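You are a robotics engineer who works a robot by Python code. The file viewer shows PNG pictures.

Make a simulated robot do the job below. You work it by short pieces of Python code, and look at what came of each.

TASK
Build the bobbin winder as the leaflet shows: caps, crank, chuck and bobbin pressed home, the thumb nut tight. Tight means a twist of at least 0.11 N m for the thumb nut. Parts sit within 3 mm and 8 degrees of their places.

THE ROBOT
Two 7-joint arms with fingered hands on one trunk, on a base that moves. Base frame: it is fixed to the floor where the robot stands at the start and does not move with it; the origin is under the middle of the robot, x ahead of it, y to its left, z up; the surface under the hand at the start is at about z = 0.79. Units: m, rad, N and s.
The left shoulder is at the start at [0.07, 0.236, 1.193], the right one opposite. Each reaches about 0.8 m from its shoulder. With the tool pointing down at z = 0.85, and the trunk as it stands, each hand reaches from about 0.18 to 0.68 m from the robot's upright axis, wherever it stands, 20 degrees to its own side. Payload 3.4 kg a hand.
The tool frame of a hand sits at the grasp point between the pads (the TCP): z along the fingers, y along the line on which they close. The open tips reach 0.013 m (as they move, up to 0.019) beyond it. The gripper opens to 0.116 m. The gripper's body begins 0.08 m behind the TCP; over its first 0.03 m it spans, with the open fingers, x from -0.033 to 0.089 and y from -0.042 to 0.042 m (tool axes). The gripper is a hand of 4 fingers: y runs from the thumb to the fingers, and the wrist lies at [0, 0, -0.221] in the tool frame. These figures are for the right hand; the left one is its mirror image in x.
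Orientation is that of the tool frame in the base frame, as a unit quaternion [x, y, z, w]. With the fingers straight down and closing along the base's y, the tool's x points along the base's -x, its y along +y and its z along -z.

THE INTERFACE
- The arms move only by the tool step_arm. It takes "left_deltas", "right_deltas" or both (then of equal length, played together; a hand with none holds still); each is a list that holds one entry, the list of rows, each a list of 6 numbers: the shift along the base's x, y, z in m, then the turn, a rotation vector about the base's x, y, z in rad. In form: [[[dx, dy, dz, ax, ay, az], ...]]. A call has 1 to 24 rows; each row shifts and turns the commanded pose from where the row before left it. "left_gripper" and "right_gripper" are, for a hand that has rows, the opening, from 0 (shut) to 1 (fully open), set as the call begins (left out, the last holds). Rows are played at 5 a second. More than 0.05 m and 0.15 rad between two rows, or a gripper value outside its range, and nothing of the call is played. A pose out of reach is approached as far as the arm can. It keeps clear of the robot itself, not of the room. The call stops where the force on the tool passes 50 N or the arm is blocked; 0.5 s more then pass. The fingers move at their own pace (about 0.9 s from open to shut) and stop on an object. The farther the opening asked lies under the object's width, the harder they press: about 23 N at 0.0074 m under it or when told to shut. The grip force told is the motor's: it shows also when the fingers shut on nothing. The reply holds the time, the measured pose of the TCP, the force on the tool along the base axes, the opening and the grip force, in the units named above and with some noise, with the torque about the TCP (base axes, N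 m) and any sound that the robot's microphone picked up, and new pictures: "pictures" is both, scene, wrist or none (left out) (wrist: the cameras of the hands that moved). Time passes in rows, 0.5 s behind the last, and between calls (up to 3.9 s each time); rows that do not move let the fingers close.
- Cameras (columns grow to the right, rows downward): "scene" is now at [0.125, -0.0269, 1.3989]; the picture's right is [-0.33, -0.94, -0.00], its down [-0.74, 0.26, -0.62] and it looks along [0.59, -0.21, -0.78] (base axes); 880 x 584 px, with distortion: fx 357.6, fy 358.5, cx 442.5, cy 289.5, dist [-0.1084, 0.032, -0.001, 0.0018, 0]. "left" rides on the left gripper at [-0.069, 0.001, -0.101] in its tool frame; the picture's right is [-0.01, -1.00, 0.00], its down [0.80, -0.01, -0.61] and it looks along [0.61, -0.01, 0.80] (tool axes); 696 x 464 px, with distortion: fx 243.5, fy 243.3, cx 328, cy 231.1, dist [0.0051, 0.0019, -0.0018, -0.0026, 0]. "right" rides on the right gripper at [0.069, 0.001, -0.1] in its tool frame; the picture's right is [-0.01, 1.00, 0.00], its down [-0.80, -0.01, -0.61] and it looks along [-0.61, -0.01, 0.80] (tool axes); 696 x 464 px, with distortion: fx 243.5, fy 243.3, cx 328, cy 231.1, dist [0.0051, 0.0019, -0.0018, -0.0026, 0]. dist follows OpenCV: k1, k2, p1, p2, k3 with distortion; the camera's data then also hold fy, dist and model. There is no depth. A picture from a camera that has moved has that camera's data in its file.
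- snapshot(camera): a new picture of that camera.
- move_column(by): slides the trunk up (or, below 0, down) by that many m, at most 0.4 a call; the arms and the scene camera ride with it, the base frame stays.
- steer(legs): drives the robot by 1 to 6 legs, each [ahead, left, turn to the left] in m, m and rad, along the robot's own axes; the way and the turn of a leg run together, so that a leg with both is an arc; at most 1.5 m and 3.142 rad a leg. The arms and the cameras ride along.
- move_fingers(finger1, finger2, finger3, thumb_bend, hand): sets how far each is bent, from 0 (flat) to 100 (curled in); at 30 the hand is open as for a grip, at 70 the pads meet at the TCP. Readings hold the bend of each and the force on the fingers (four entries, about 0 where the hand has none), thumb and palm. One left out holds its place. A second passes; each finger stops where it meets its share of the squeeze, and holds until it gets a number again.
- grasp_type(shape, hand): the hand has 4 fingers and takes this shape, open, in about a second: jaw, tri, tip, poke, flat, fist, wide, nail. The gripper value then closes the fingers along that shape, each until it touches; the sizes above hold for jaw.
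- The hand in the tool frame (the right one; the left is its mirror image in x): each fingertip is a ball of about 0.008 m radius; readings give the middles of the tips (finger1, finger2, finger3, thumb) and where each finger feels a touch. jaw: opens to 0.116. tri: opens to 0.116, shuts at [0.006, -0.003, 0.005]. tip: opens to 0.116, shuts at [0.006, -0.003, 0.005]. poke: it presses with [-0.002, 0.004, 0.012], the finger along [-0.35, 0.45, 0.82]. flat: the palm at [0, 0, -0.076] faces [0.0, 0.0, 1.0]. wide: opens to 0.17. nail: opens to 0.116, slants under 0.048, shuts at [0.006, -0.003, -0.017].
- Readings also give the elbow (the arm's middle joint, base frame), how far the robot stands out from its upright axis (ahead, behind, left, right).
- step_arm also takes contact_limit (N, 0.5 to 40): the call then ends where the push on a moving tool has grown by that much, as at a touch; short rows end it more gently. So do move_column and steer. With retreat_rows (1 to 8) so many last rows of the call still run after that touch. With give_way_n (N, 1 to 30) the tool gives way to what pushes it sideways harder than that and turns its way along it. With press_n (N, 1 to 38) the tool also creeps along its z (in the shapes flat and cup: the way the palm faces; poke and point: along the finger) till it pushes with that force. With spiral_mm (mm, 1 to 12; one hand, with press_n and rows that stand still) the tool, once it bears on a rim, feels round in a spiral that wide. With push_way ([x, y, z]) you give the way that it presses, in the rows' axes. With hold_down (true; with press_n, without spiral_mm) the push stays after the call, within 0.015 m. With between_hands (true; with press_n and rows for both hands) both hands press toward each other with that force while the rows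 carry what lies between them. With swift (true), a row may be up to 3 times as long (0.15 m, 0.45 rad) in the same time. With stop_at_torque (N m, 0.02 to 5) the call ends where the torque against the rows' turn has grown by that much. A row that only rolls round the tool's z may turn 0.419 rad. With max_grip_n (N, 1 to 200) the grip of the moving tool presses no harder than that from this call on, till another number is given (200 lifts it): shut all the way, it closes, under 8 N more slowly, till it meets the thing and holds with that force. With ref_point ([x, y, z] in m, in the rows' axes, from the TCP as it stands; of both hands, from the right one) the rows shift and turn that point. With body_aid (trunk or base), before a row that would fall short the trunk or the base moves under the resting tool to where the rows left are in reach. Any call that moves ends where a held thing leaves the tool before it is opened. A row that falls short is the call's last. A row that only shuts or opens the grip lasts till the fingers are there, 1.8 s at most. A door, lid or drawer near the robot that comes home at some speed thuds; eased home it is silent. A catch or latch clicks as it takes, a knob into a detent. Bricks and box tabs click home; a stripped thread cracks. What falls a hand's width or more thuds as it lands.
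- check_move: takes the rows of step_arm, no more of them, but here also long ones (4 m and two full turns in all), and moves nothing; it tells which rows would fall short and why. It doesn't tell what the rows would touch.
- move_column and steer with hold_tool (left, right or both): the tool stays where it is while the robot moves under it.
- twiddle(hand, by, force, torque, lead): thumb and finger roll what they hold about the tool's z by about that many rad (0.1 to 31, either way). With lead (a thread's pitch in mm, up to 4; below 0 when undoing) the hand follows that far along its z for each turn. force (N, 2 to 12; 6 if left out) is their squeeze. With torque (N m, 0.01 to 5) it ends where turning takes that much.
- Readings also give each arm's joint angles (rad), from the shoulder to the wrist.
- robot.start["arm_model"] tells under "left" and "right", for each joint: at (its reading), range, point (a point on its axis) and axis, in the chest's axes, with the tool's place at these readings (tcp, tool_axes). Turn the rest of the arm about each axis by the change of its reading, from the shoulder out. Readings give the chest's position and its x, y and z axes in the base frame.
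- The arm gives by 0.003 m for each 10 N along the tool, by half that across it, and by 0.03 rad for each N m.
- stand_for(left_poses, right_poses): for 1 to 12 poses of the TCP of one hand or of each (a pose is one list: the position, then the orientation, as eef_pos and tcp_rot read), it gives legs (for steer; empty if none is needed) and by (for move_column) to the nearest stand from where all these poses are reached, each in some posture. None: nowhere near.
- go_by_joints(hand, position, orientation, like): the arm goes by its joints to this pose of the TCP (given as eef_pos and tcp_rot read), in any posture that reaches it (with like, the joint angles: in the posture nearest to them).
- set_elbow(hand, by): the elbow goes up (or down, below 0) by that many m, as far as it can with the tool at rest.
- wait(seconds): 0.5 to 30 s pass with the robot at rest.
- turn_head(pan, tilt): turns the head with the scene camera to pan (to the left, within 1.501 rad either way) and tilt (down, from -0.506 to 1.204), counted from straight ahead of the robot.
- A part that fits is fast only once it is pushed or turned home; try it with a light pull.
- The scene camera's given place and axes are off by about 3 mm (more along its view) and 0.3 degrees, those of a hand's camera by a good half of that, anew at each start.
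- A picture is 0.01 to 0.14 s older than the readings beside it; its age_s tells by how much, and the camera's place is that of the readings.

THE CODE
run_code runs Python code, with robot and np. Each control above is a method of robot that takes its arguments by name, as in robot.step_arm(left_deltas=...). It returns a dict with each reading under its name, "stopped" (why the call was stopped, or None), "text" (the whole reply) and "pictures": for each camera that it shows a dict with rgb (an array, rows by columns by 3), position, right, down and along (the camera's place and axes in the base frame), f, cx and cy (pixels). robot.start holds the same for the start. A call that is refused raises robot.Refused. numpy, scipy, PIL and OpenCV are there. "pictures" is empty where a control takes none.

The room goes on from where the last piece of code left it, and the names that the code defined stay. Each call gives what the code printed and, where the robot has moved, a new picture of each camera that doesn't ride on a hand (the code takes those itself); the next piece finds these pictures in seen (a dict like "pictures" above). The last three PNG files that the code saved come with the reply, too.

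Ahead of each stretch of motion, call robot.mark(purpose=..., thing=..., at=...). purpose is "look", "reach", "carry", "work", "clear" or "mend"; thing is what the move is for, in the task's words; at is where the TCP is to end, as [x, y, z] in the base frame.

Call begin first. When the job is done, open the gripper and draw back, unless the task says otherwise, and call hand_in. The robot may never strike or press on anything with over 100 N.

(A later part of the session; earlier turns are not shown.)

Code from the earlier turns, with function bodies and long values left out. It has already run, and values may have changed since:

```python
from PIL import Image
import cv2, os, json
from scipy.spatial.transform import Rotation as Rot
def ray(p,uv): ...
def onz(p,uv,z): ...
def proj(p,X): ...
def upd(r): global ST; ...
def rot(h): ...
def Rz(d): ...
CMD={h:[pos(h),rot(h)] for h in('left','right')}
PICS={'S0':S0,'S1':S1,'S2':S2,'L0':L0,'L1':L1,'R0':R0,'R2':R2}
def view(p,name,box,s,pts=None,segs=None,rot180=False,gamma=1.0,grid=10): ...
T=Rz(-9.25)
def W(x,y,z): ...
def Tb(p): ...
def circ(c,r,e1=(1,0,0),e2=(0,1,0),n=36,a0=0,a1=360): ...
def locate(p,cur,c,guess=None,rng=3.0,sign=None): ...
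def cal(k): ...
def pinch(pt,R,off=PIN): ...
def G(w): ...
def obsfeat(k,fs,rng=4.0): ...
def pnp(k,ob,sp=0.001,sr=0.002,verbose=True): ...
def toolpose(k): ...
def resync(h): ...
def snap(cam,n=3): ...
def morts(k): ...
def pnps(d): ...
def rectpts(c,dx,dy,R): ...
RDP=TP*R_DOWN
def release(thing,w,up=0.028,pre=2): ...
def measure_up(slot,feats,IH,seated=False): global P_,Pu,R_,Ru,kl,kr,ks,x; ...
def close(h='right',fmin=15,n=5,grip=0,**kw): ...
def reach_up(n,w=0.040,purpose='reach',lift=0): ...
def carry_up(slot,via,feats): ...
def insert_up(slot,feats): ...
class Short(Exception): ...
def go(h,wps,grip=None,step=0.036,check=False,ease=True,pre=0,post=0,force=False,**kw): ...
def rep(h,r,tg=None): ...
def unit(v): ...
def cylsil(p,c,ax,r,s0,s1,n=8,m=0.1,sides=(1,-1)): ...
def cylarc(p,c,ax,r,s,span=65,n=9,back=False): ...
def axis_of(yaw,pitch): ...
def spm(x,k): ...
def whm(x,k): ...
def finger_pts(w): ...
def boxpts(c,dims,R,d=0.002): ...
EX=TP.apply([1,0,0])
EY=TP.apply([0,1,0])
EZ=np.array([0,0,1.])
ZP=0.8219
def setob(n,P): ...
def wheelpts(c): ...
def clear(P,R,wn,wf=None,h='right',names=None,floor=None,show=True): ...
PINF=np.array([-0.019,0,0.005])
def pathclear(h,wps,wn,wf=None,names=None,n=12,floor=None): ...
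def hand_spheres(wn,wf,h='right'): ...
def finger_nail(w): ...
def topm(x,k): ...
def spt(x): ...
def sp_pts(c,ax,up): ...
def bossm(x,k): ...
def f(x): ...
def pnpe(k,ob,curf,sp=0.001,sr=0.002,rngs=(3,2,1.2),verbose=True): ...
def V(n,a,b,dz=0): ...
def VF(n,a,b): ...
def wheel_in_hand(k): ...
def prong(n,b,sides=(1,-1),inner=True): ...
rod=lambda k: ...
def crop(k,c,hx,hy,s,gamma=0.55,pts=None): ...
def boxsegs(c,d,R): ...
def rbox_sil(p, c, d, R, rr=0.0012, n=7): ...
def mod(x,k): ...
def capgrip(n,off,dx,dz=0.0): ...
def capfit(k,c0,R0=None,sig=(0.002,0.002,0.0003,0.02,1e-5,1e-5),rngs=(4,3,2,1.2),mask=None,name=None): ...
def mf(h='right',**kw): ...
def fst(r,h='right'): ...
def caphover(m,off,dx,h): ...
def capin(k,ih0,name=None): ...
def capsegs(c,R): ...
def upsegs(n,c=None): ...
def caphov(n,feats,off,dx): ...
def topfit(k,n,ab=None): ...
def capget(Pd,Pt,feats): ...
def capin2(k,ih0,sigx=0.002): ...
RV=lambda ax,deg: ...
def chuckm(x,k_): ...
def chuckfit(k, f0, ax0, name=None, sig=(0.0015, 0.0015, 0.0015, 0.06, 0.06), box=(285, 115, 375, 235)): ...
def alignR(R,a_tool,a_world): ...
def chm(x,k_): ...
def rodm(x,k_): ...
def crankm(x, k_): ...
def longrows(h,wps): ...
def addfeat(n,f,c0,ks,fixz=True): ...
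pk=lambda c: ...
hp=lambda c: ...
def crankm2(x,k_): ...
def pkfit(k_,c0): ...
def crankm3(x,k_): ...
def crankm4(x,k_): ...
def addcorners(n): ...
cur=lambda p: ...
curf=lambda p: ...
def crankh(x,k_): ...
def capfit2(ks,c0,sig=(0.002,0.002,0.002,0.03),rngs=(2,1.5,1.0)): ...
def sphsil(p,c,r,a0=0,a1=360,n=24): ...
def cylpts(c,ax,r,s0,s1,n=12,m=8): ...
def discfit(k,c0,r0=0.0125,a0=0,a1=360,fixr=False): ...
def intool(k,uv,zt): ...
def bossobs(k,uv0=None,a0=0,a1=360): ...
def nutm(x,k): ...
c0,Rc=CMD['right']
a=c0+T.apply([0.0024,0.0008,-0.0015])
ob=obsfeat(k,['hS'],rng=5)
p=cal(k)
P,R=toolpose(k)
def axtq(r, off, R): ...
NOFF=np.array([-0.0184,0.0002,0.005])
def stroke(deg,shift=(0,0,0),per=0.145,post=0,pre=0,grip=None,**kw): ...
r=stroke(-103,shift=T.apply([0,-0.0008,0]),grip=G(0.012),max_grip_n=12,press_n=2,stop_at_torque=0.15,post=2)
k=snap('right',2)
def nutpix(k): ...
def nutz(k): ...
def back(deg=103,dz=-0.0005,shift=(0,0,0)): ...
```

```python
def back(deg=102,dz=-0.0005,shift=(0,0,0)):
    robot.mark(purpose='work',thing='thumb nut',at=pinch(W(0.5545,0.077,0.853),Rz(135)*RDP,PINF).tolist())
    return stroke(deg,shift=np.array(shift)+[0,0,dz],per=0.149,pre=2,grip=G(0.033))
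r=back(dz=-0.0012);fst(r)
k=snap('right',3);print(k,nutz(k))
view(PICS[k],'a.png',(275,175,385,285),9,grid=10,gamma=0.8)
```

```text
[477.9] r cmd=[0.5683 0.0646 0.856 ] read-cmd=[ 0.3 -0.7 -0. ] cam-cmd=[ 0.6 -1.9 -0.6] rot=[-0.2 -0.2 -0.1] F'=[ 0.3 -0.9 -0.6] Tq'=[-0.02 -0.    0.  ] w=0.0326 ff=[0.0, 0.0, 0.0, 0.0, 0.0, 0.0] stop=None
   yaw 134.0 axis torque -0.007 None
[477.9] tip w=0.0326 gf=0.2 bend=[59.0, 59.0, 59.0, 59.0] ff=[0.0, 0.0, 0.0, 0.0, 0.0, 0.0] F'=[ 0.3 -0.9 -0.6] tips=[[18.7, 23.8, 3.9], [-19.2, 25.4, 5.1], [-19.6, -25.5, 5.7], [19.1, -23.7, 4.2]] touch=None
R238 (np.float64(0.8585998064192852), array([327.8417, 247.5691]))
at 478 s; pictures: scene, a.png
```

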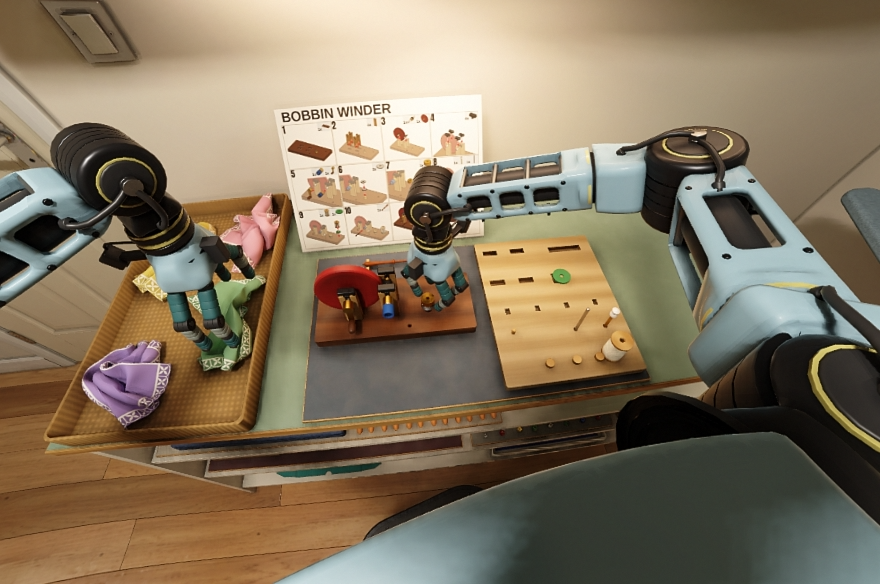

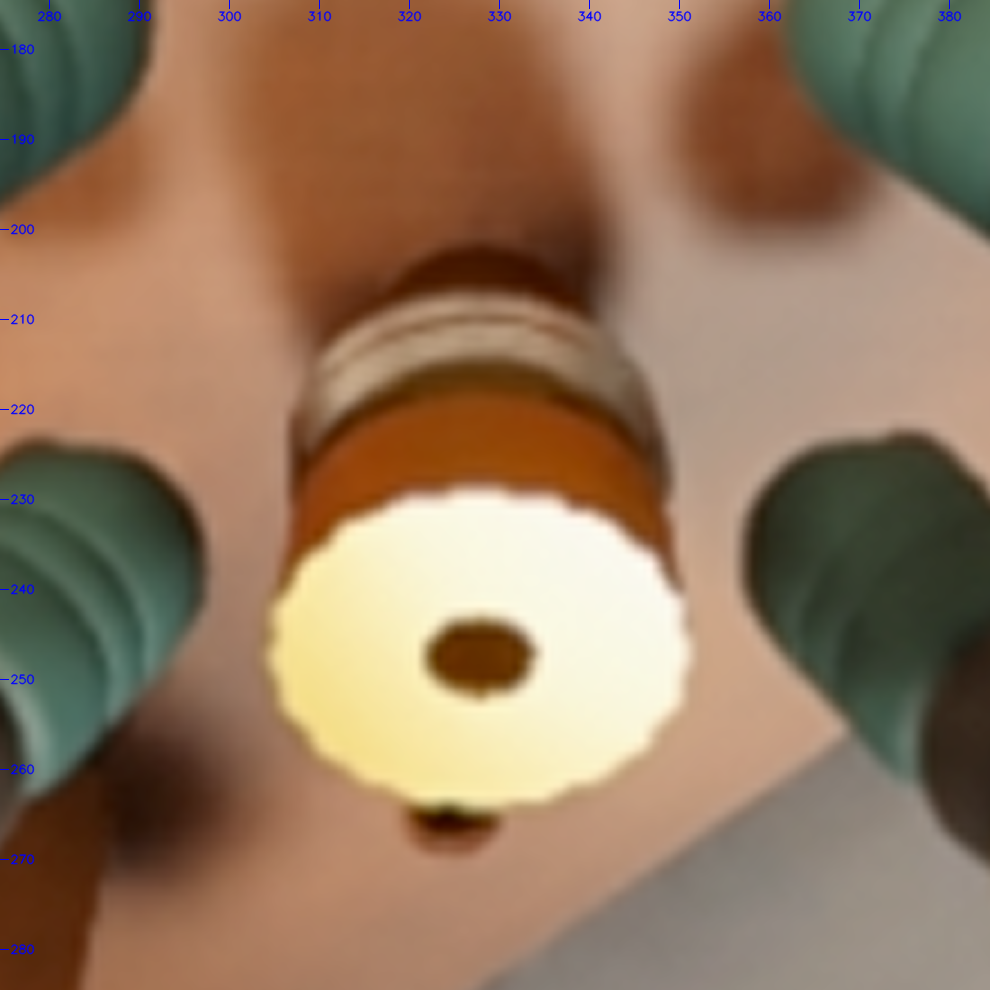

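```python
def fwd(deg=102,shift=(0,0,0),mg=12,tq=0.15,pn=3):
    robot.mark(purpose='work',thing='thumb nut',at=pinch(W(0.5545,0.077,0.853),Rz(33)*RDP,PINF).tolist())
    return stroke(-deg,shift=shift,per=0.149,pre=3,post=2,grip=G(0.012),max_grip_n=mg,press_n=pn,stop_at_torque=tq)
def prof(k):
    a=PICS[k]['rgb'].astype(float);uv=nutpix(k);c=int(round(uv[0]));return uv,a[190:240,c-3:c+4].mean(1)
KN=['R238']
for i in range(2):
    r=fwd(shift=T.apply([-0.0006,0.0003,0]) if i==0 else (0,0,0))
    if r['stopped']: break
    r=back(dz=0.0008)
    k=snap('right',3);KN.append(k);print(k,nutz(k))
Image.fromarray(np.hstack([view(PICS[q],None,(298,190,358,275),9,grid=10,gamma=0.8) for q in KN])).save('a.png')
```

```text
[482.6] r cmd=[0.5393 0.068  0.856 ] read-cmd=[-1.3 -0.2 -2.8] cam-cmd=[ 0.4 -0.7 -3.1] rot=[-0.  -0.1  0.3] F'=[-5.2  0.5  2.1] Tq'=[ 0.   -0.01  0.08] w=0.0121 ff=[0.0, 14.1, 10.9, 0.1, 0.0, 0.0] stop=None
   yaw 32.3 axis torque 0.02 None
[486.7] r cmd=[0.5674 0.0646 0.8538] read-cmd=[1.1 0.5 0.6] cam-cmd=[1.3 0.2 0.4] rot=[-0.3  0.1 -0.3] F'=[-0.   0.2  1.5] Tq'=[-0.02  0.01  0.  ] w=0.0326 ff=[0.0, 0.0, 0.1, 0.0, 0.1, 0.1] stop=None
   yaw 133.9 axis torque 0.002 None
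R239 (np.float64(0.8584347542917365), array([326.1401, 247.4085]))
[491.4] r cmd=[0.5389 0.0675 0.8538] read-cmd=[-1.1 -0.4 -4.2] cam-cmd=[ 0.1 -0.3 -3.3] rot=[-0.3  0.1 -0.3] F'=[-2.4  1.   2.5] Tq'=[0.07 0.04 0.11] w=0.0132 ff=[0.0, 11.5, 8.9, 0.1, 0.0, 0.0] stop=None
   yaw 32.1 axis torque 0.07 None
[495.1] r cmd=[0.5668 0.0641 0.8509] read-cmd=[-0.5 -1.6 -0.2] cam-cmd=[ 1.4 -0.4 -1.4] rot=[-0.   0.1  0.2] F'=[ 0.3 -0.1  0.3] Tq'=[-0.04  0.    0.01] w=0.0336 ff=[0.0, 0.0, 0.0, 0.0, 0.1, 0.0] stop=None
   yaw 134.1 axis torque 0.012 None
R240 (np.float64(0.8486524303882885), array([328.3453, 242.545 ]))
at 495 s; pictures: scene, a.png
```

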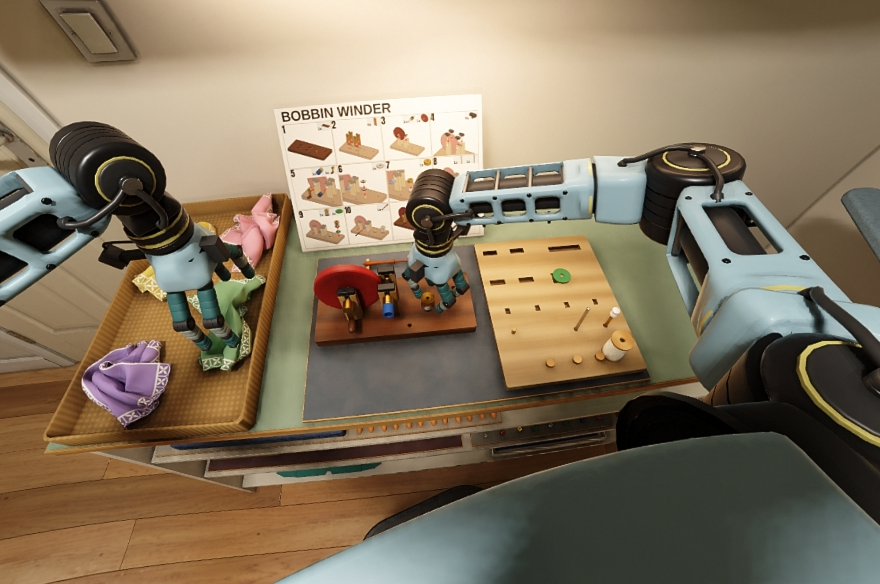

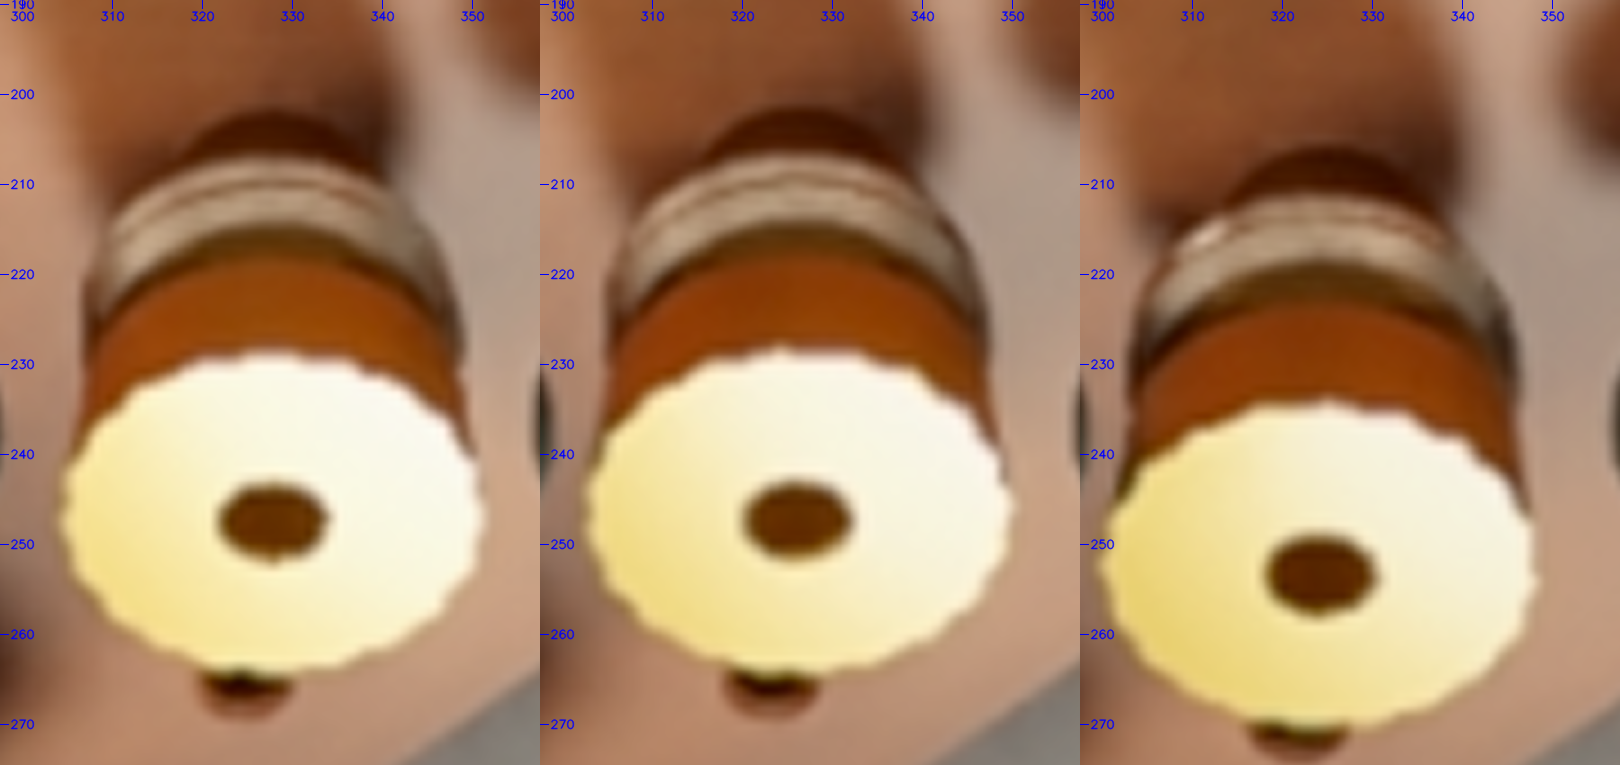

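```python
def nutpix(k,guess=None):
    p=cal(k);P,R=toolpose(k);c=W(0.5545,0.077,0.8586)
    uv,res,g=locate(p,circ(c,0.0033,EX,EY,20),c,guess=guess,rng=3)
    return uv
def rowedge(k,col,r0,r1,sign,ch=None):
    a=PICS[k]['rgb'].astype(float);c=int(round(col));v=a[r0:r1,c-3:c+4].mean(1);v=v.mean(1) if ch is None else v[:,ch]
    g=np.gradient(v)*sign;i=int(np.argmax(g));i=min(max(i,1),len(g)-2)
    return r0+i+0.5*(g[i-1]-g[i+1])/(g[i-1]-2*g[i]+g[i+1])
def nuth(k):
    o=obsfeat(k,['hS'],rng=5);pnp(k,o,sp=0.0015,sr=0.002,verbose=False);p=cal(k)
    uv=nutpix(k);vd=toolpose(k)[1].apply([-1,0,0]);vd[2]=0
    b=proj(p,W(0.5545,0.077,ZP)-vd*0.0078)[0];rb=rowedge(k,b[0],int(b[1])-4,int(b[1])+6,-1,0)
    B=onz(p,(b[0],rb),ZP)+vd*0.0078
    o_,d=ray(p,uv);t=((B-o_)@vd)/(d@vd);X=o_+t*d
    return X,uv,rb
for k in['R236','R238','R239','R240']:
    X,uv,rb=nuth(k);print(k,Tb(X).round(4),uv.round(2),round(rb,2),'tcp',Tb(toolpose(k)[0]).round(4))
```

```text
R236 [0.5547 0.0778 0.8579] [327.94 241.87] 197.13 tcp [0.5679 0.0651 0.8591]
R238 [0.5542 0.0777 0.8577] [327.83 247.57] 201.78 tcp [0.568  0.0639 0.8556]
R239 [0.5541 0.0777 0.8575] [326.15 247.41] 201.37 tcp [0.5667 0.0639 0.8545]
R240 [0.5542 0.0774 0.8571] [324.25 253.48] 205.82 tcp [0.5665 0.0627 0.8496]
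at 495 s; pictures: none, as the robot has not moved
```

```python
AX=W(0.5542,0.0776,0)
def corr_to(k,ztcp):
    P,R=toolpose(k);pp=P+R.apply(NOFF);d=AX-pp;d[2]=ztcp-P[2];return d
d=corr_to('R240',0.8568);print(Tb(d))
c0,Rc=CMD['right'];r=go('right',[(c0+d,Rc,0.004)],ease=False)
def fwd(deg=102,shift=(0,0,-0.0003),mg=12,tq=0.14,per=0.149):
    robot.mark(purpose='work',thing='thumb nut',at=pinch(W(0.5545,0.077,0.852),Rz(33)*RDP,PINF).tolist())
    return stroke(-deg,shift=shift,per=per,pre=3,post=2,grip=G(0.012),max_grip_n=mg,stop_at_torque=tq)
for i in range(2):
    r=fwd()
    if r['stopped'] or abs(axtq(r,NOFF,rot('right')))>0.07: break
    r=back(dz=0)
    k=snap('right',3);KN.append(k);X,uv,rb=nuth(k);print(k,Tb(X).round(4),uv.round(2),'corr',Tb(corr_to(k,X[2]-0.0003)).round(4))
k=snap('right',2)
view(PICS[k],'a.png',(285,185,370,280),9,grid=10,gamma=0.8)
```

```text
[0.0007 0.0019 0.0072]
[496.0] r cmd=[0.5675 0.066  0.8581] read-cmd=[ 0.5 -0.5 -1.1] cam-cmd=[ 3.1 -1.1 -1.6] rot=[-0.1  0.   0. ] F'=[0.1 0.  0.7] Tq'=[ 0.02  0.   -0.03] w=0.0336 ff=[0.1, 0.0, 0.0, 0.0, 0.0, 0.1] stop=None
[501.2] r cmd=[0.5391 0.0691 0.8578] read-cmd=[-0.3 -0.   0.4] cam-cmd=[ 0.4 -0.5  0.1] rot=[-0.1  0.2 -0.3] F'=[-3.7 -0.6 -0.7] Tq'=[-0.    0.01  0.06] w=0.0122 ff=[0.0, 11.7, 10.3, 0.0, 0.0, 0.0] stop=None
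   yaw 31.7 axis torque 0.033 None
[505.0] r cmd=[0.5675 0.066  0.8578] read-cmd=[ 0.1 -1.1 -0.7] cam-cmd=[ 1.4 -0.8  0.1] rot=[-0.3  0.3 -0.1] F'=[-0.9 -0.6  0.1] Tq'=[-0.01  0.05  0.  ] w=0.0322 ff=[0.0, 0.0, 0.0, 0.0, 0.1, 0.0] stop=None
   yaw 133.8 axis torque -0.019 None
R241 [0.5548 0.0775 0.8572] [328.47 241.34] corr [-0.0005 -0.0007 -0.0012]
[509.6] r cmd=[0.5391 0.0691 0.8575] read-cmd=[ 0.5 -0.4 -0.8] cam-cmd=[ 1.3 -0.3 -0.1] rot=[-0.1 -0.1  0. ] F'=[-0.1 -0.1  0.8] Tq'=[ 0.   -0.01 -0.01] w=0.0122 ff=[0.1, 9.9, 10.6, 0.0, 0.0, 0.0] stop=None
   yaw 32.2 axis torque -0.009 None
[513.4] r cmd=[0.5675 0.066  0.8575] read-cmd=[-0.2 -0.9  0.6] cam-cmd=[ 0.1 -0.8  1.1] rot=[-0.   0.2 -0.2] F'=[ 0.4 -0.  -0.6] Tq'=[ 0.01  0.02 -0.01] w=0.0324 ff=[0.0, 0.0, 0.0, 0.0, 0.0, 0.0] stop=None
   yaw 133.8 axis torque -0.005 None
R242 [0.5547 0.0777 0.8569] [327.97 240.36] corr [-0.0002 -0.0007 -0.002 ]
at 513 s; pictures: scene, a.png
```

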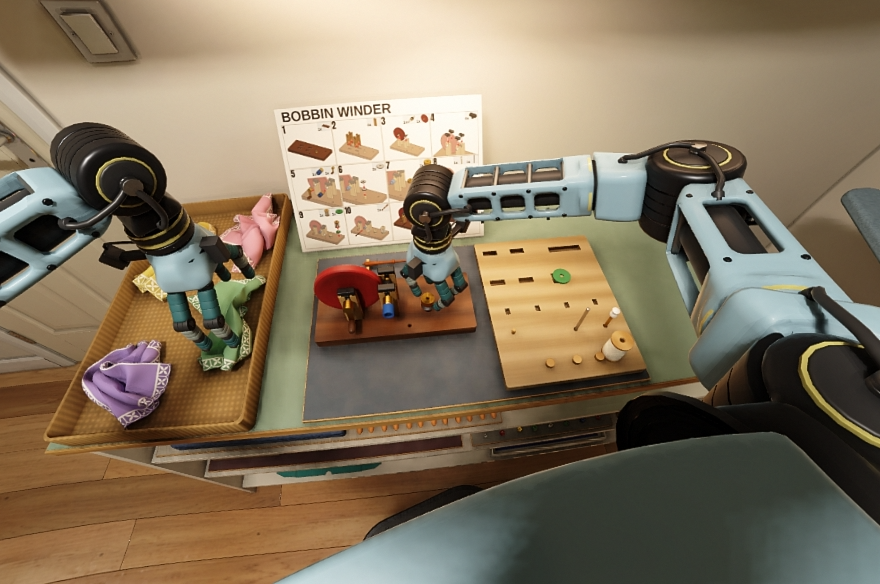

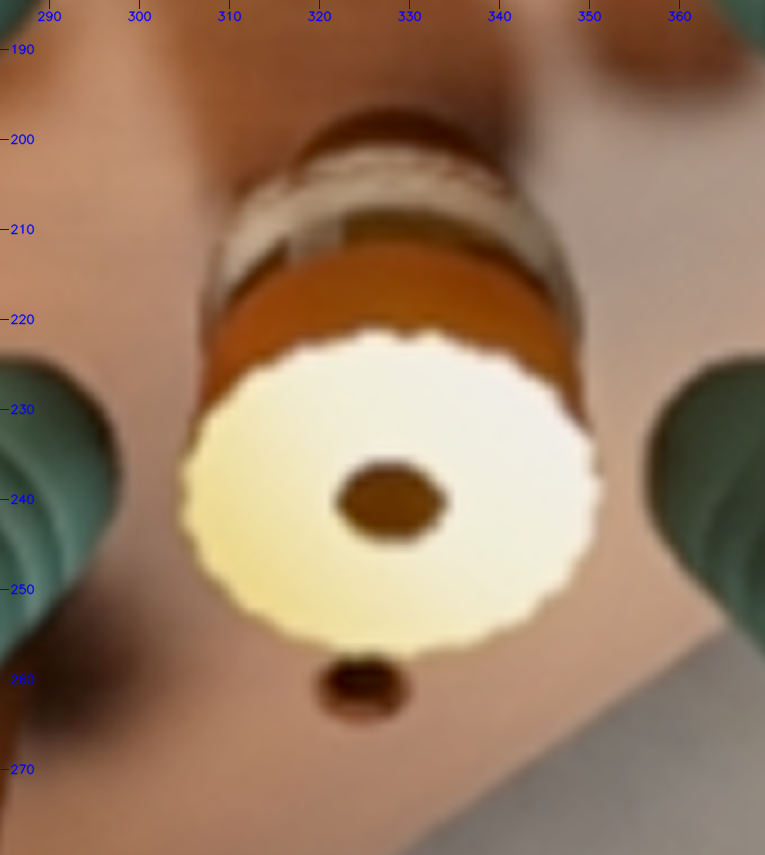

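```python
X,uv,rb=nuth('R242');print(uv[1]-rb)
sh=T.apply([-0.0002,-0.0003,-0.0012])
c0,Rc=CMD['right']
def cycle(n,first=None):
    for i in range(n):
        if i==0 and first is not None: go('right',[(CMD['right'][0]+first,CMD['right'][1],0.004)],ease=False)
        r=fwd(shift=(0,0,-0.0002))
        if r['stopped'] or abs(axtq(r,NOFF,rot('right')))>0.06: return r
        r=back(dz=0)
        k=snap('right',3);KN.append(k);X,uv,rb=nuth(k);print(k,Tb(X).round(4),uv.round(2),round(uv[1]-rb,2),'corr',Tb(corr_to(k,X[2]-0.0003)).round(4))
r=cycle(3,sh)
k=snap('right',2)
view(PICS[k],'a.png',(285,185,370,280),9,grid=10,gamma=0.8)
```

```text
43.71851713070953
[514.1] r cmd=[0.5673 0.0657 0.8563] read-cmd=[ 2.4 -0.4 -0.1] cam-cmd=[2.1 0.1 0.6] rot=[ 0.1  0.3 -0.3] F'=[-0.7  0.1  0.8] Tq'=[ 0.01  0.   -0.01] w=0.0324 ff=[0.0, 0.0, 0.0, 0.1, 0.0, 0.0] stop=None
[518.5] r cmd=[0.5389 0.0688 0.8561] read-cmd=[-0.8 -0.7  0.3] cam-cmd=[ 0.8 -0.4  1.5] rot=[-0.   0.3  0. ] F'=[-0.9 -0.8 -1. ] Tq'=[ 0.02  0.   -0.01] w=0.012 ff=[0.1, 11.4, 11.0, 0.0, 0.0, 0.1] stop=None
   yaw 32.0 axis torque -0.007 None
[522.3] r cmd=[0.5673 0.0657 0.8561] read-cmd=[ 1.4 -1.  -0.5] cam-cmd=[ 1.4 -0.4  0.5] rot=[-0.3  0.2 -0.1] F'=[-0.7 -0.7 -1.1] Tq'=[-0.01 -0.    0.  ] w=0.0327 ff=[0.1, 0.1, 0.1, 0.1, 0.0, 0.1] stop=None
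   yaw 133.9 axis torque -0.018 None
R244 [0.554  0.0779 0.8567] [329.07 243.84] 44.22 corr [-0.0005 -0.0006 -0.0003]
[527.3] r cmd=[0.5389 0.0688 0.8559] read-cmd=[ 1.1 -0.3 -1. ] cam-cmd=[ 0.9 -1.   0.7] rot=[-0.2  0.2 -0.2] F'=[-1.8 -2.7  0. ] Tq'=[-0.01 -0.03  0.  ] w=0.0139 ff=[0.0, 7.4, 9.4, 0.0, 0.0, 0.0] stop=None
   yaw 31.8 axis torque 0.024 None
[531.3] r cmd=[0.5673 0.0657 0.8559] read-cmd=[ 0.5 -0.9 -0.2] cam-cmd=[ 2.7 -0.3  1. ] rot=[-0.3  0.3  0. ] F'=[-0.2  0.6 -0.5] Tq'=[-0.03  0.01  0.  ] w=0.0321 ff=[0.0, 0.0, 0.0, 0.1, 0.0, 0.0] stop=None
   yaw 134.0 axis torque 0.005 None
R245 [0.5547 0.0776 0.8565] [328.27 242.35] 43.8 corr [-0.0007 -0.0003 -0.001 ]
[539.6] r cmd=[0.5389 0.0688 0.8557] read-cmd=[ 0.9 -1.6  0.9] cam-cmd=[ 2.2 -0.9  0.2] rot=[-0.1  0.4 -0.4] F'=[-2.3 -1.6 -0.1] Tq'=[0.01 0.04 0.01] w=0.0161 ff=[0.1, 10.0, 10.6, 0.1, 0.0, 0.1] stop=None
   yaw 31.8 axis torque 0.012 None
[543.7] r cmd=[0.5673 0.0657 0.8557] read-cmd=[1.2 0.2 2.3] cam-cmd=[1.7 0.7 3.6] rot=[ 0.   0.1 -0.1] F'=[ 0.4 -0.1  0. ] Tq'=[-0.02  0.02  0.01] w=0.0331 ff=[0.0, 0.0, 0.0, 0.0, 0.0, 0.1] stop=None
   yaw 134.0 axis torque 0.014 None
R246 [0.5542 0.0781 0.8568] [329.2  241.23] 43.32 corr [-0.0011 -0.0006 -0.0029]
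at 544 s; pictures: scene, a.png
```

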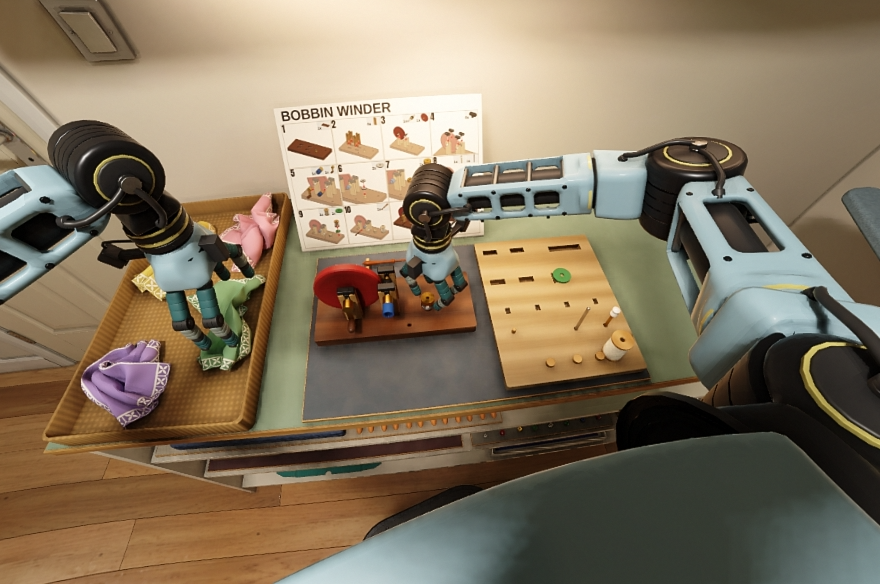

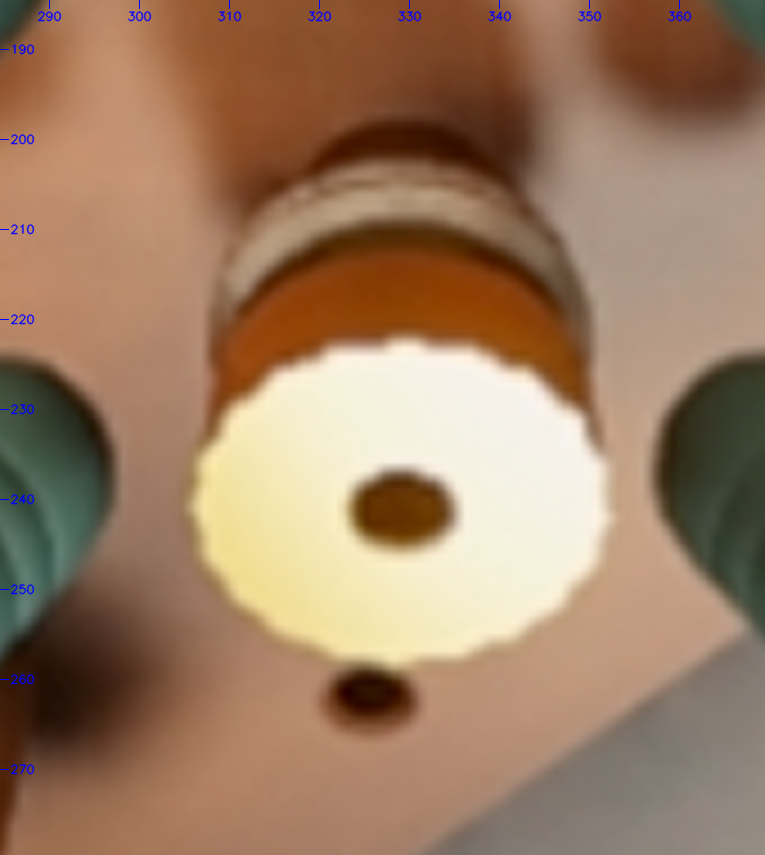

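```python
def sidestrip(k):
    # rectify the vertical plane through the near side of the stack (r=12.4 mm toward the camera)
    p=cal(k);vd=toolpose(k)[1].apply([-1,0,0]);vd[2]=0;vd/=np.linalg.norm(vd);e=np.cross(EZ,vd)
    uv=nutpix(k);b=proj(p,W(0.5545,0.077,ZP)-vd*0.0078)[0];rb=rowedge(k,uv[0],int(b[1])-4,int(b[1])+6,-1,0)
    B=onz(p,(uv[0],rb),ZP)+vd*0.0078
    zs=np.arange(0.862,0.822,-0.00005);an=np.radians(np.linspace(-35,35,120))
    Pn=B[None,None,:]*[1,1,0]+(-vd*np.cos(an)[:,None]+e*np.sin(an)[:,None])[None]*0.0124+zs[:,None,None]*EZ
    m=proj(p,Pn.reshape(-1,3)).astype(np.float32).reshape(len(zs),len(an),2)
    return cv2.remap(p['rgb'],m[...,0],m[...,1],cv2.INTER_CUBIC),zs
S=[]
for k in['R236']+KN:
    a,zs=sidestrip(k);a=np.ascontiguousarray(a);cv2.putText(a,k,(5,20),0,0.6,(0,0,255),2);S.append(a)
    v=a[40:,20:100].astype(float).mean(1);z=zs[40:];g=np.gradient(cv2.GaussianBlur(v[:,2].reshape(-1,1),(1,9),0).ravel())
    def pk(lo,hi,s): m=(z>lo)&(z<hi);return z[m][np.argmax(s*g[m])]
    print(k,'nut top',round(pk(0.853,0.86,-1),5),'disc2 top',round(pk(0.841,0.847,1),5),'disc1 bottom',round(pk(0.832,0.838,-1),5))
im=np.hstack(S)
for zz in np.arange(0.825,0.862,0.005):
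    y=int((0.862-zz)/0.00005);cv2.line(im,(0,y),(im.shape[1],y),(0,255,255),1);cv2.putText(im,f'{zz:.3f}',(0,y-2),0,0.5,(0,255,0),1)
Image.fromarray(im).save('a.png')
```

```text
R236 nut top 0.8573 disc2 top 0.8434 disc1 bottom 0.8352
R238 nut top 0.85735 disc2 top 0.8434 disc1 bottom 0.8358
R239 nut top 0.8572 disc2 top 0.84335 disc1 bottom 0.8359
R240 nut top 0.8568 disc2 top 0.84235 disc1 bottom 0.8351
R241 nut top 0.85695 disc2 top 0.84245 disc1 bottom 0.83555
R242 nut top 0.8566 disc2 top 0.8426 disc1 bottom 0.8352
R244 nut top 0.85615 disc2 top 0.84245 disc1 bottom 0.8353
R245 nut top 0.8562 disc2 top 0.8425 disc1 bottom 0.83525
R246 nut top 0.8563 disc2 top 0.84255 disc1 bottom 0.83545
at 544 s; pictures: a.png
```

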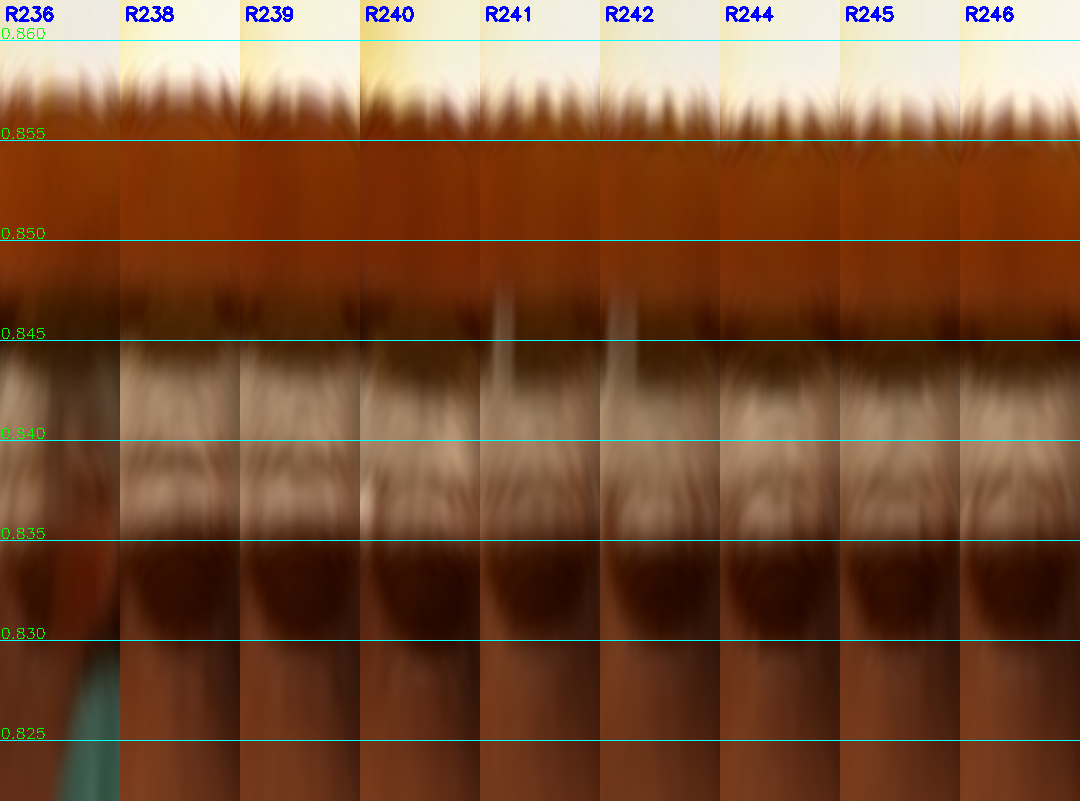

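```python
go('right',[(CMD['right'][0]+T.apply([-0.0009,-0.0005,-0.0018]),CMD['right'][1],0.004)],ease=False)
r=fwd(shift=(0,0,-0.0002));fst(r)
if not r['stopped']:
    ka=snap('right',2)
    c0,Rc=CMD['right']
    r=go('right',[(c0+[0,0,0.003],Rc,0.001)],ease=False,post=2,contact_limit=4);fst(r);print(r['stopped'])
    kb=snap('right',2)
    Image.fromarray(np.hstack([view(PICS[q],None,(298,185,358,270),9,grid=10,gamma=0.8) for q in(ka,kb)])).save('a.png')
```

```text
[544.3] r cmd=[0.5664 0.0652 0.8539] read-cmd=[-0.4 -0.   1.2] cam-cmd=[1.5 0.  1.1] rot=[-0.1  0.2 -0.2] F'=[-0.1 -0.3 -0.4] Tq'=[ 0.02  0.   -0.02] w=0.0331 ff=[0.0, 0.0, 0.0, 0.1, 0.1, 0.1] stop=None
[549.2] r cmd=[0.538  0.0683 0.8537] read-cmd=[1.5 0.5 0.8] cam-cmd=[2.3 0.9 1.7] rot=[ 0.1 -0.1 -0.2] F'=[3.5 2.3 0.9] Tq'=[ 0.04 -0.02  0.06] w=0.0126 ff=[0.0, 15.9, 15.3, 0.0, 0.0, 0.0] stop=None
   yaw 31.8 axis torque 0.059 None
[549.2] tip w=0.0126 gf=0.1 bend=[66.0, 63.0, 64.0, 66.0] ff=[0.0, 15.9, 15.3, 0.0, 0.0, 0.0] F'=[3.5 2.3 0.9] tips=[[18.7, 14.0, 5.2], [-19.8, 16.9, 5.7], [-19.6, -16.7, 5.3], [19.1, -14.1, 4.9]] touch=[None, [-0.0169, 0.0128, 0.0059], [-0.0172, -0.0123, 0.0047], None]
[550.5] r cmd=[0.538  0.0683 0.8567] read-cmd=[ 1.5  0.5 -1.9] cam-cmd=[ 2.2  1.  -1.2] rot=[ 0.1 -0.1 -0.2] F'=[ 3.8  3.7 -1.6] Tq'=[ 0.   -0.01  0.  ] w=0.0125 ff=[0.0, 19.5, 18.4, 0.1, 0.1, 0.0] stop=stopped in row 4 (right hand): the force on the tool changed by as muc
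[550.5] tip w=0.0125 gf=0.1 bend=[66.0, 63.0, 64.0, 66.0] ff=[0.0, 19.5, 18.4, 0.1, 0.1, 0.0] F'=[ 3.8  3.7 -1.6] tips=[[18.7, 14.0, 5.2], [-18.4, 16.2, 5.2], [-19.6, -16.7, 5.3], [19.1, -14.1, 4.9]] touch=[None, [-0.0171, 0.0123, 0.005], [-0.0177, -0.0119, 0.0052], None]
stopped in row 4 (right hand): the force on the tool changed by as much as was asked; the commanded pose now lies on the row's line, as far along as the tool got
at 551 s; pictures: scene, a.png
```

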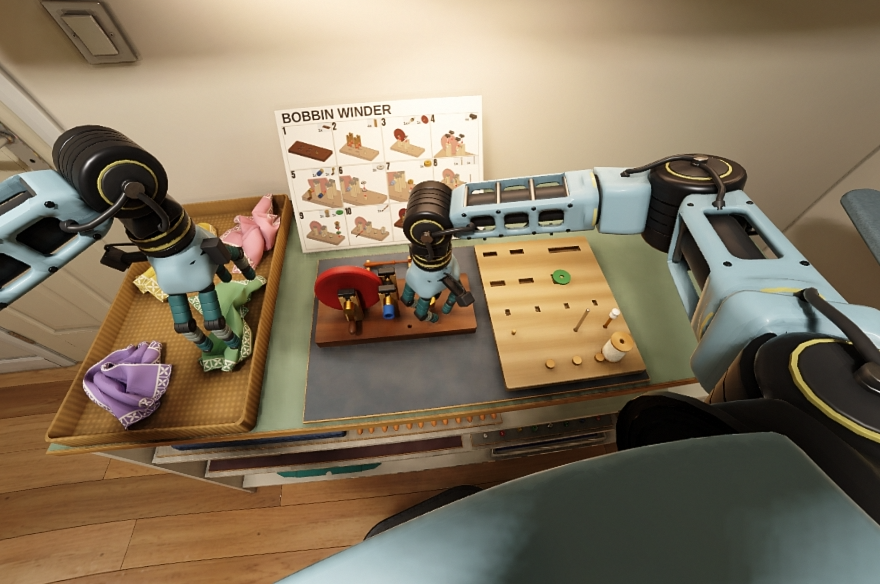

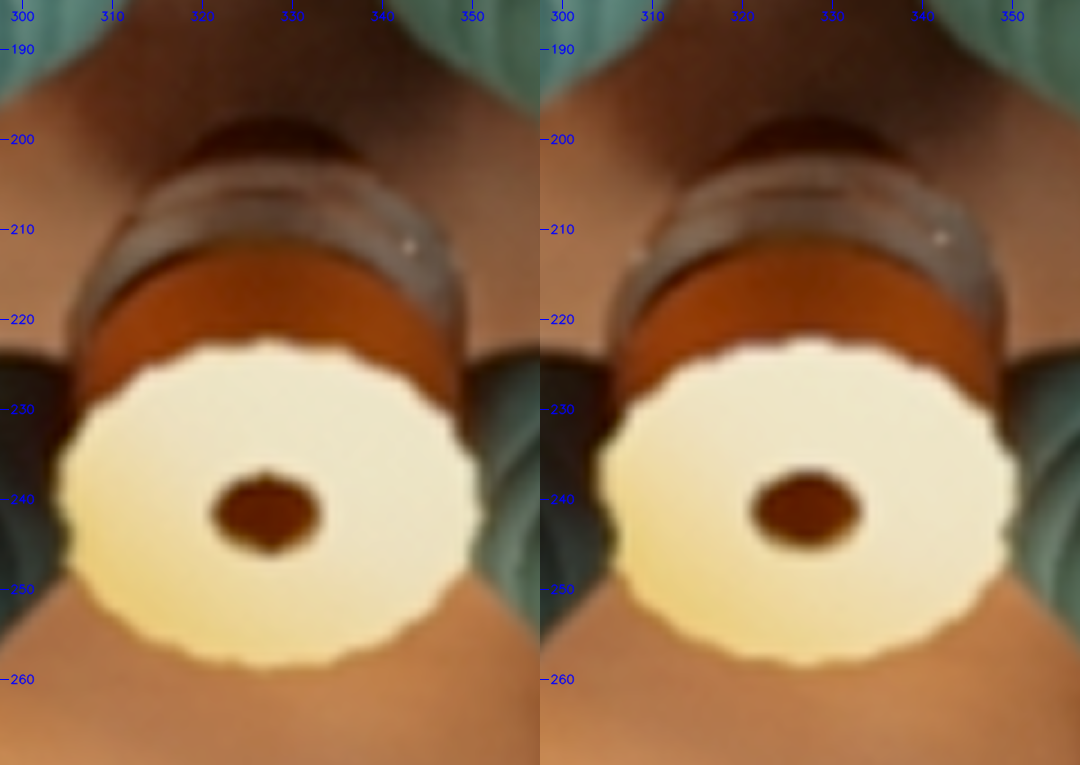

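```python
r=back(dz=-0.0003,shift=T.apply([0.0005,0.0003,0]))
k=snap('right',3);KN.append(k);X,uv,rb=nuth(k);print(k,Tb(X).round(4),uv.round(2),round(uv[1]-rb,2),'corr',Tb(corr_to(k,X[2]-0.0003)).round(4))
def cycle(n):
    for i in range(n):
        r=fwd(shift=(0,0,-0.00015))
        print('   touch',r['right_touch'])
        if r['stopped'] or abs(axtq(r,NOFF,rot('right')))>0.08: return r
        r=back(dz=0)
        k=snap('right',3);KN.append(k);X,uv,rb=nuth(k);print(k,Tb(X).round(4),uv.round(2),round(uv[1]-rb,2),'corr',Tb(corr_to(k,X[2]-0.0003)).round(4))
r=cycle(3)
k=snap('right',2)
view(PICS[k],'a.png',(285,185,370,280),9,grid=10,gamma=0.8)
```

```text
[554.7] r cmd=[0.5688 0.0662 0.8549] read-cmd=[-0.9 -1.5  0.7] cam-cmd=[-0.5 -2.   1.8] rot=[-0.3  0.3  0.3] F'=[ 0.3 -0.1  0.4] Tq'=[-0.02  0.04  0.  ] w=0.0316 ff=[0.0, 0.0, 0.1, 0.0, 0.0, 0.0] stop=None
   yaw 134.1 axis torque 0.003 None
R250 [0.5547 0.0777 0.8564] [326.92 242.91] 43.92 corr [-0.0002  0.0002 -0.0007]
[559.1] r cmd=[0.5404 0.0693 0.8547] read-cmd=[-2.9 -1.1 -0.3] cam-cmd=[-0.4 -0.6  0.9] rot=[-0.2 -0.   0.1] F'=[ 2.4  0.3 -1.3] Tq'=[-0.03 -0.04  0.  ] w=0.0152 ff=[0.0, 8.3, 9.8, 0.0, 0.0, 0.0] stop=None
   yaw 32.0 axis torque 0.019 None
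   touch [None, [-0.0191, 0.0123, 0.0032], [-0.0183, -0.0108, 0.005], None]
[563.1] r cmd=[0.5688 0.0662 0.8547] read-cmd=[-0.7 -0.5  1.1] cam-cmd=[-0.1 -1.2  2.5] rot=[0.1 0.3 0.3] F'=[-0.2 -0.3 -0.5] Tq'=[0.   0.   0.02] w=0.0324 ff=[0.0, 0.1, 0.0, 0.0, 0.0, 0.0] stop=None
   yaw 134.1 axis torque 0.012 None
R251 [0.5546 0.0776 0.8562] [327.77 241.6 ] 43.58 corr [-0.0003 -0.0002 -0.0014]
[568.0] r cmd=[0.5404 0.0693 0.8546] read-cmd=[-0.9 -0.7  1. ] cam-cmd=[ 0.4 -1.1  2.1] rot=[0.  0.1 0.1] F'=[1.5 0.2 1.6] Tq'=[ 0.01 -0.07 -0.01] w=0.0138 ff=[0.0, 12.6, 13.5, 0.0, 0.0, 0.1] stop=None
   yaw 32.0 axis torque 0.001 None
   touch [None, [-0.0181, 0.0107, 0.0052], [-0.0193, -0.0124, 0.0062], None]
[571.7] r cmd=[0.5688 0.0662 0.8546] read-cmd=[-1.4 -2.3  0.8] cam-cmd=[-0.6 -1.3  1. ] rot=[-0.2  0.3  0.4] F'=[-0.9  1.  -0.1] Tq'=[-0.01  0.05  0.  ] w=0.0333 ff=[0.0, 0.0, 0.0, 0.0, 0.0, 0.0] stop=None
   yaw 134.2 axis torque 0.001 None
R252 [0.5549 0.0773 0.8557] [327.07 241.9 ] 43.49 corr [ 0.0002 -0.0002 -0.0003]
[576.5] r cmd=[0.5404 0.0693 0.8544] read-cmd=[-0.9 -1.3  2.8] cam-cmd=[-0.2 -2.5  0.8] rot=[-0.1  0.4  0.2] F'=[-0.2 -0.2 -1.2] Tq'=[-0.01  0.05  0.05] w=0.0147 ff=[0.0, 7.3, 6.7, 0.1, 0.0, 0.1] stop=None
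   yaw 32.0 axis torque 0.052 None
   touch [None, [-0.0173, 0.0117, 0.0042], [-0.0186, -0.0109, 0.004], None]
[580.5] r cmd=[0.5688 0.0662 0.8544] read-cmd=[-1.6 -0.6  2.3] cam-cmd=[-0.9 -1.3  1.8] rot=[-0.2 -0.   0.3] F'=[-0.2  0.2  0. ] Tq'=[0.02 0.01 0.  ] w=0.033 ff=[0.0, 0.0, 0.0, 0.1, 0.0, 0.0] stop=None
   yaw 134.2 axis torque -0.001 None
R253 [0.5548 0.0774 0.8573] [326.78 244.31] 45.03 corr [-0.0001  0.0004  0.0008]
at 580 s; pictures: scene, a.png
```

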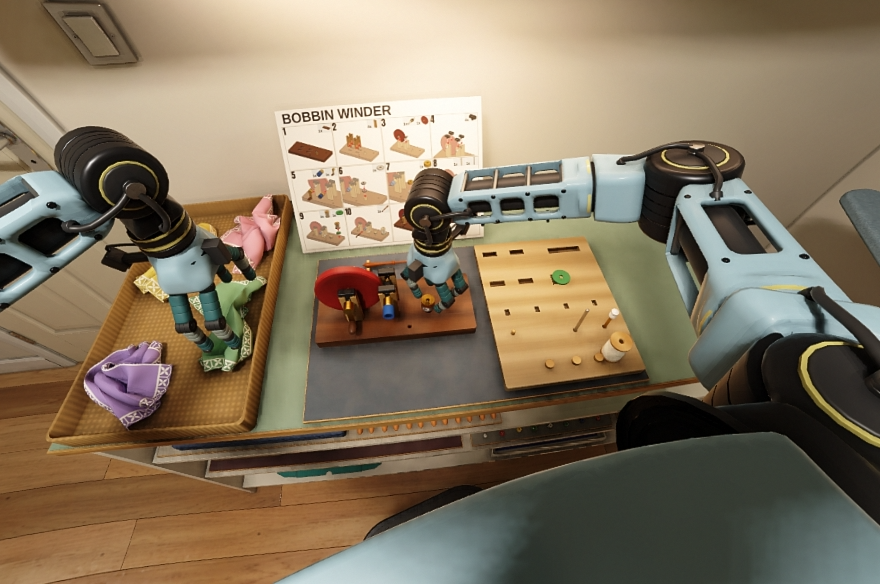

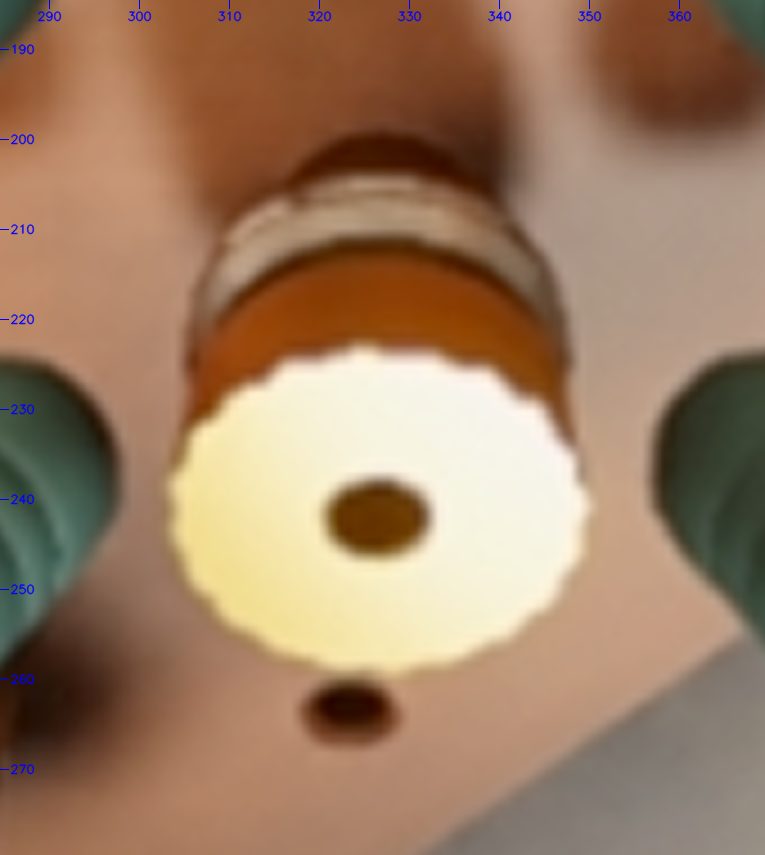

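```python
def nutpix(k,guess=None):
    p=cal(k);c=W(0.5547,0.0776,0.8553)
    uv,res,g=locate(p,circ(c,0.0033,EX,EY,20),c,guess=guess,rng=2.5)
    return uv
print(nuth('R253'))
def fwd(deg=102,shift=(0,0,-0.0002),mg=14,tq=0.14,per=0.149,post=2):
    robot.mark(purpose='work',thing='thumb nut',at=pinch(W(0.5545,0.077,0.851),Rz(33)*RDP,PINF).tolist())
    return stroke(-deg,shift=shift,per=per,pre=3,post=post,grip=G(0.006),max_grip_n=mg,stop_at_torque=tq)
r=fwd(shift=(0,0,-0.0004),post=3);fst(r)
k=snap('right',2)
view(PICS[k],'a.png',(285,185,370,280),9,grid=10,gamma=0.8)
```

```text
(array([ 0.5601, -0.0127,  0.8554]), array([326.4859, 242.1734]), np.float64(199.28403755868544))
[589.0] r cmd=[0.5404 0.0693 0.854 ] read-cmd=[-1.3 -1.   0.9] cam-cmd=[0.2 0.1 2.1] rot=[ 0.   0.2 -0. ] F'=[-1.   0.7  0.2] Tq'=[0.02 0.03 0.07] w=0.0179 ff=[0.0, 12.7, 10.5, 0.0, 0.0, 0.0] stop=None
   yaw 31.8 axis torque 0.048 None
[589.0] tip w=0.0179 gf=13.6 bend=[73.0, 64.0, 64.0, 66.0] ff=[0.0, 12.7, 10.5, 0.0, 0.0, 0.0] F'=[-1.   0.7  0.2] tips=[[18.3, 3.8, -2.1], [-18.8, 17.0, 3.9], [-19.5, -16.9, 4.3], [18.9, -7.7, 0.3]] touch=[None, [-0.0178, 0.0121, 0.0041], [-0.0201, -0.0117, 0.0045], None]
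at 591 s; pictures: scene, a.png
```

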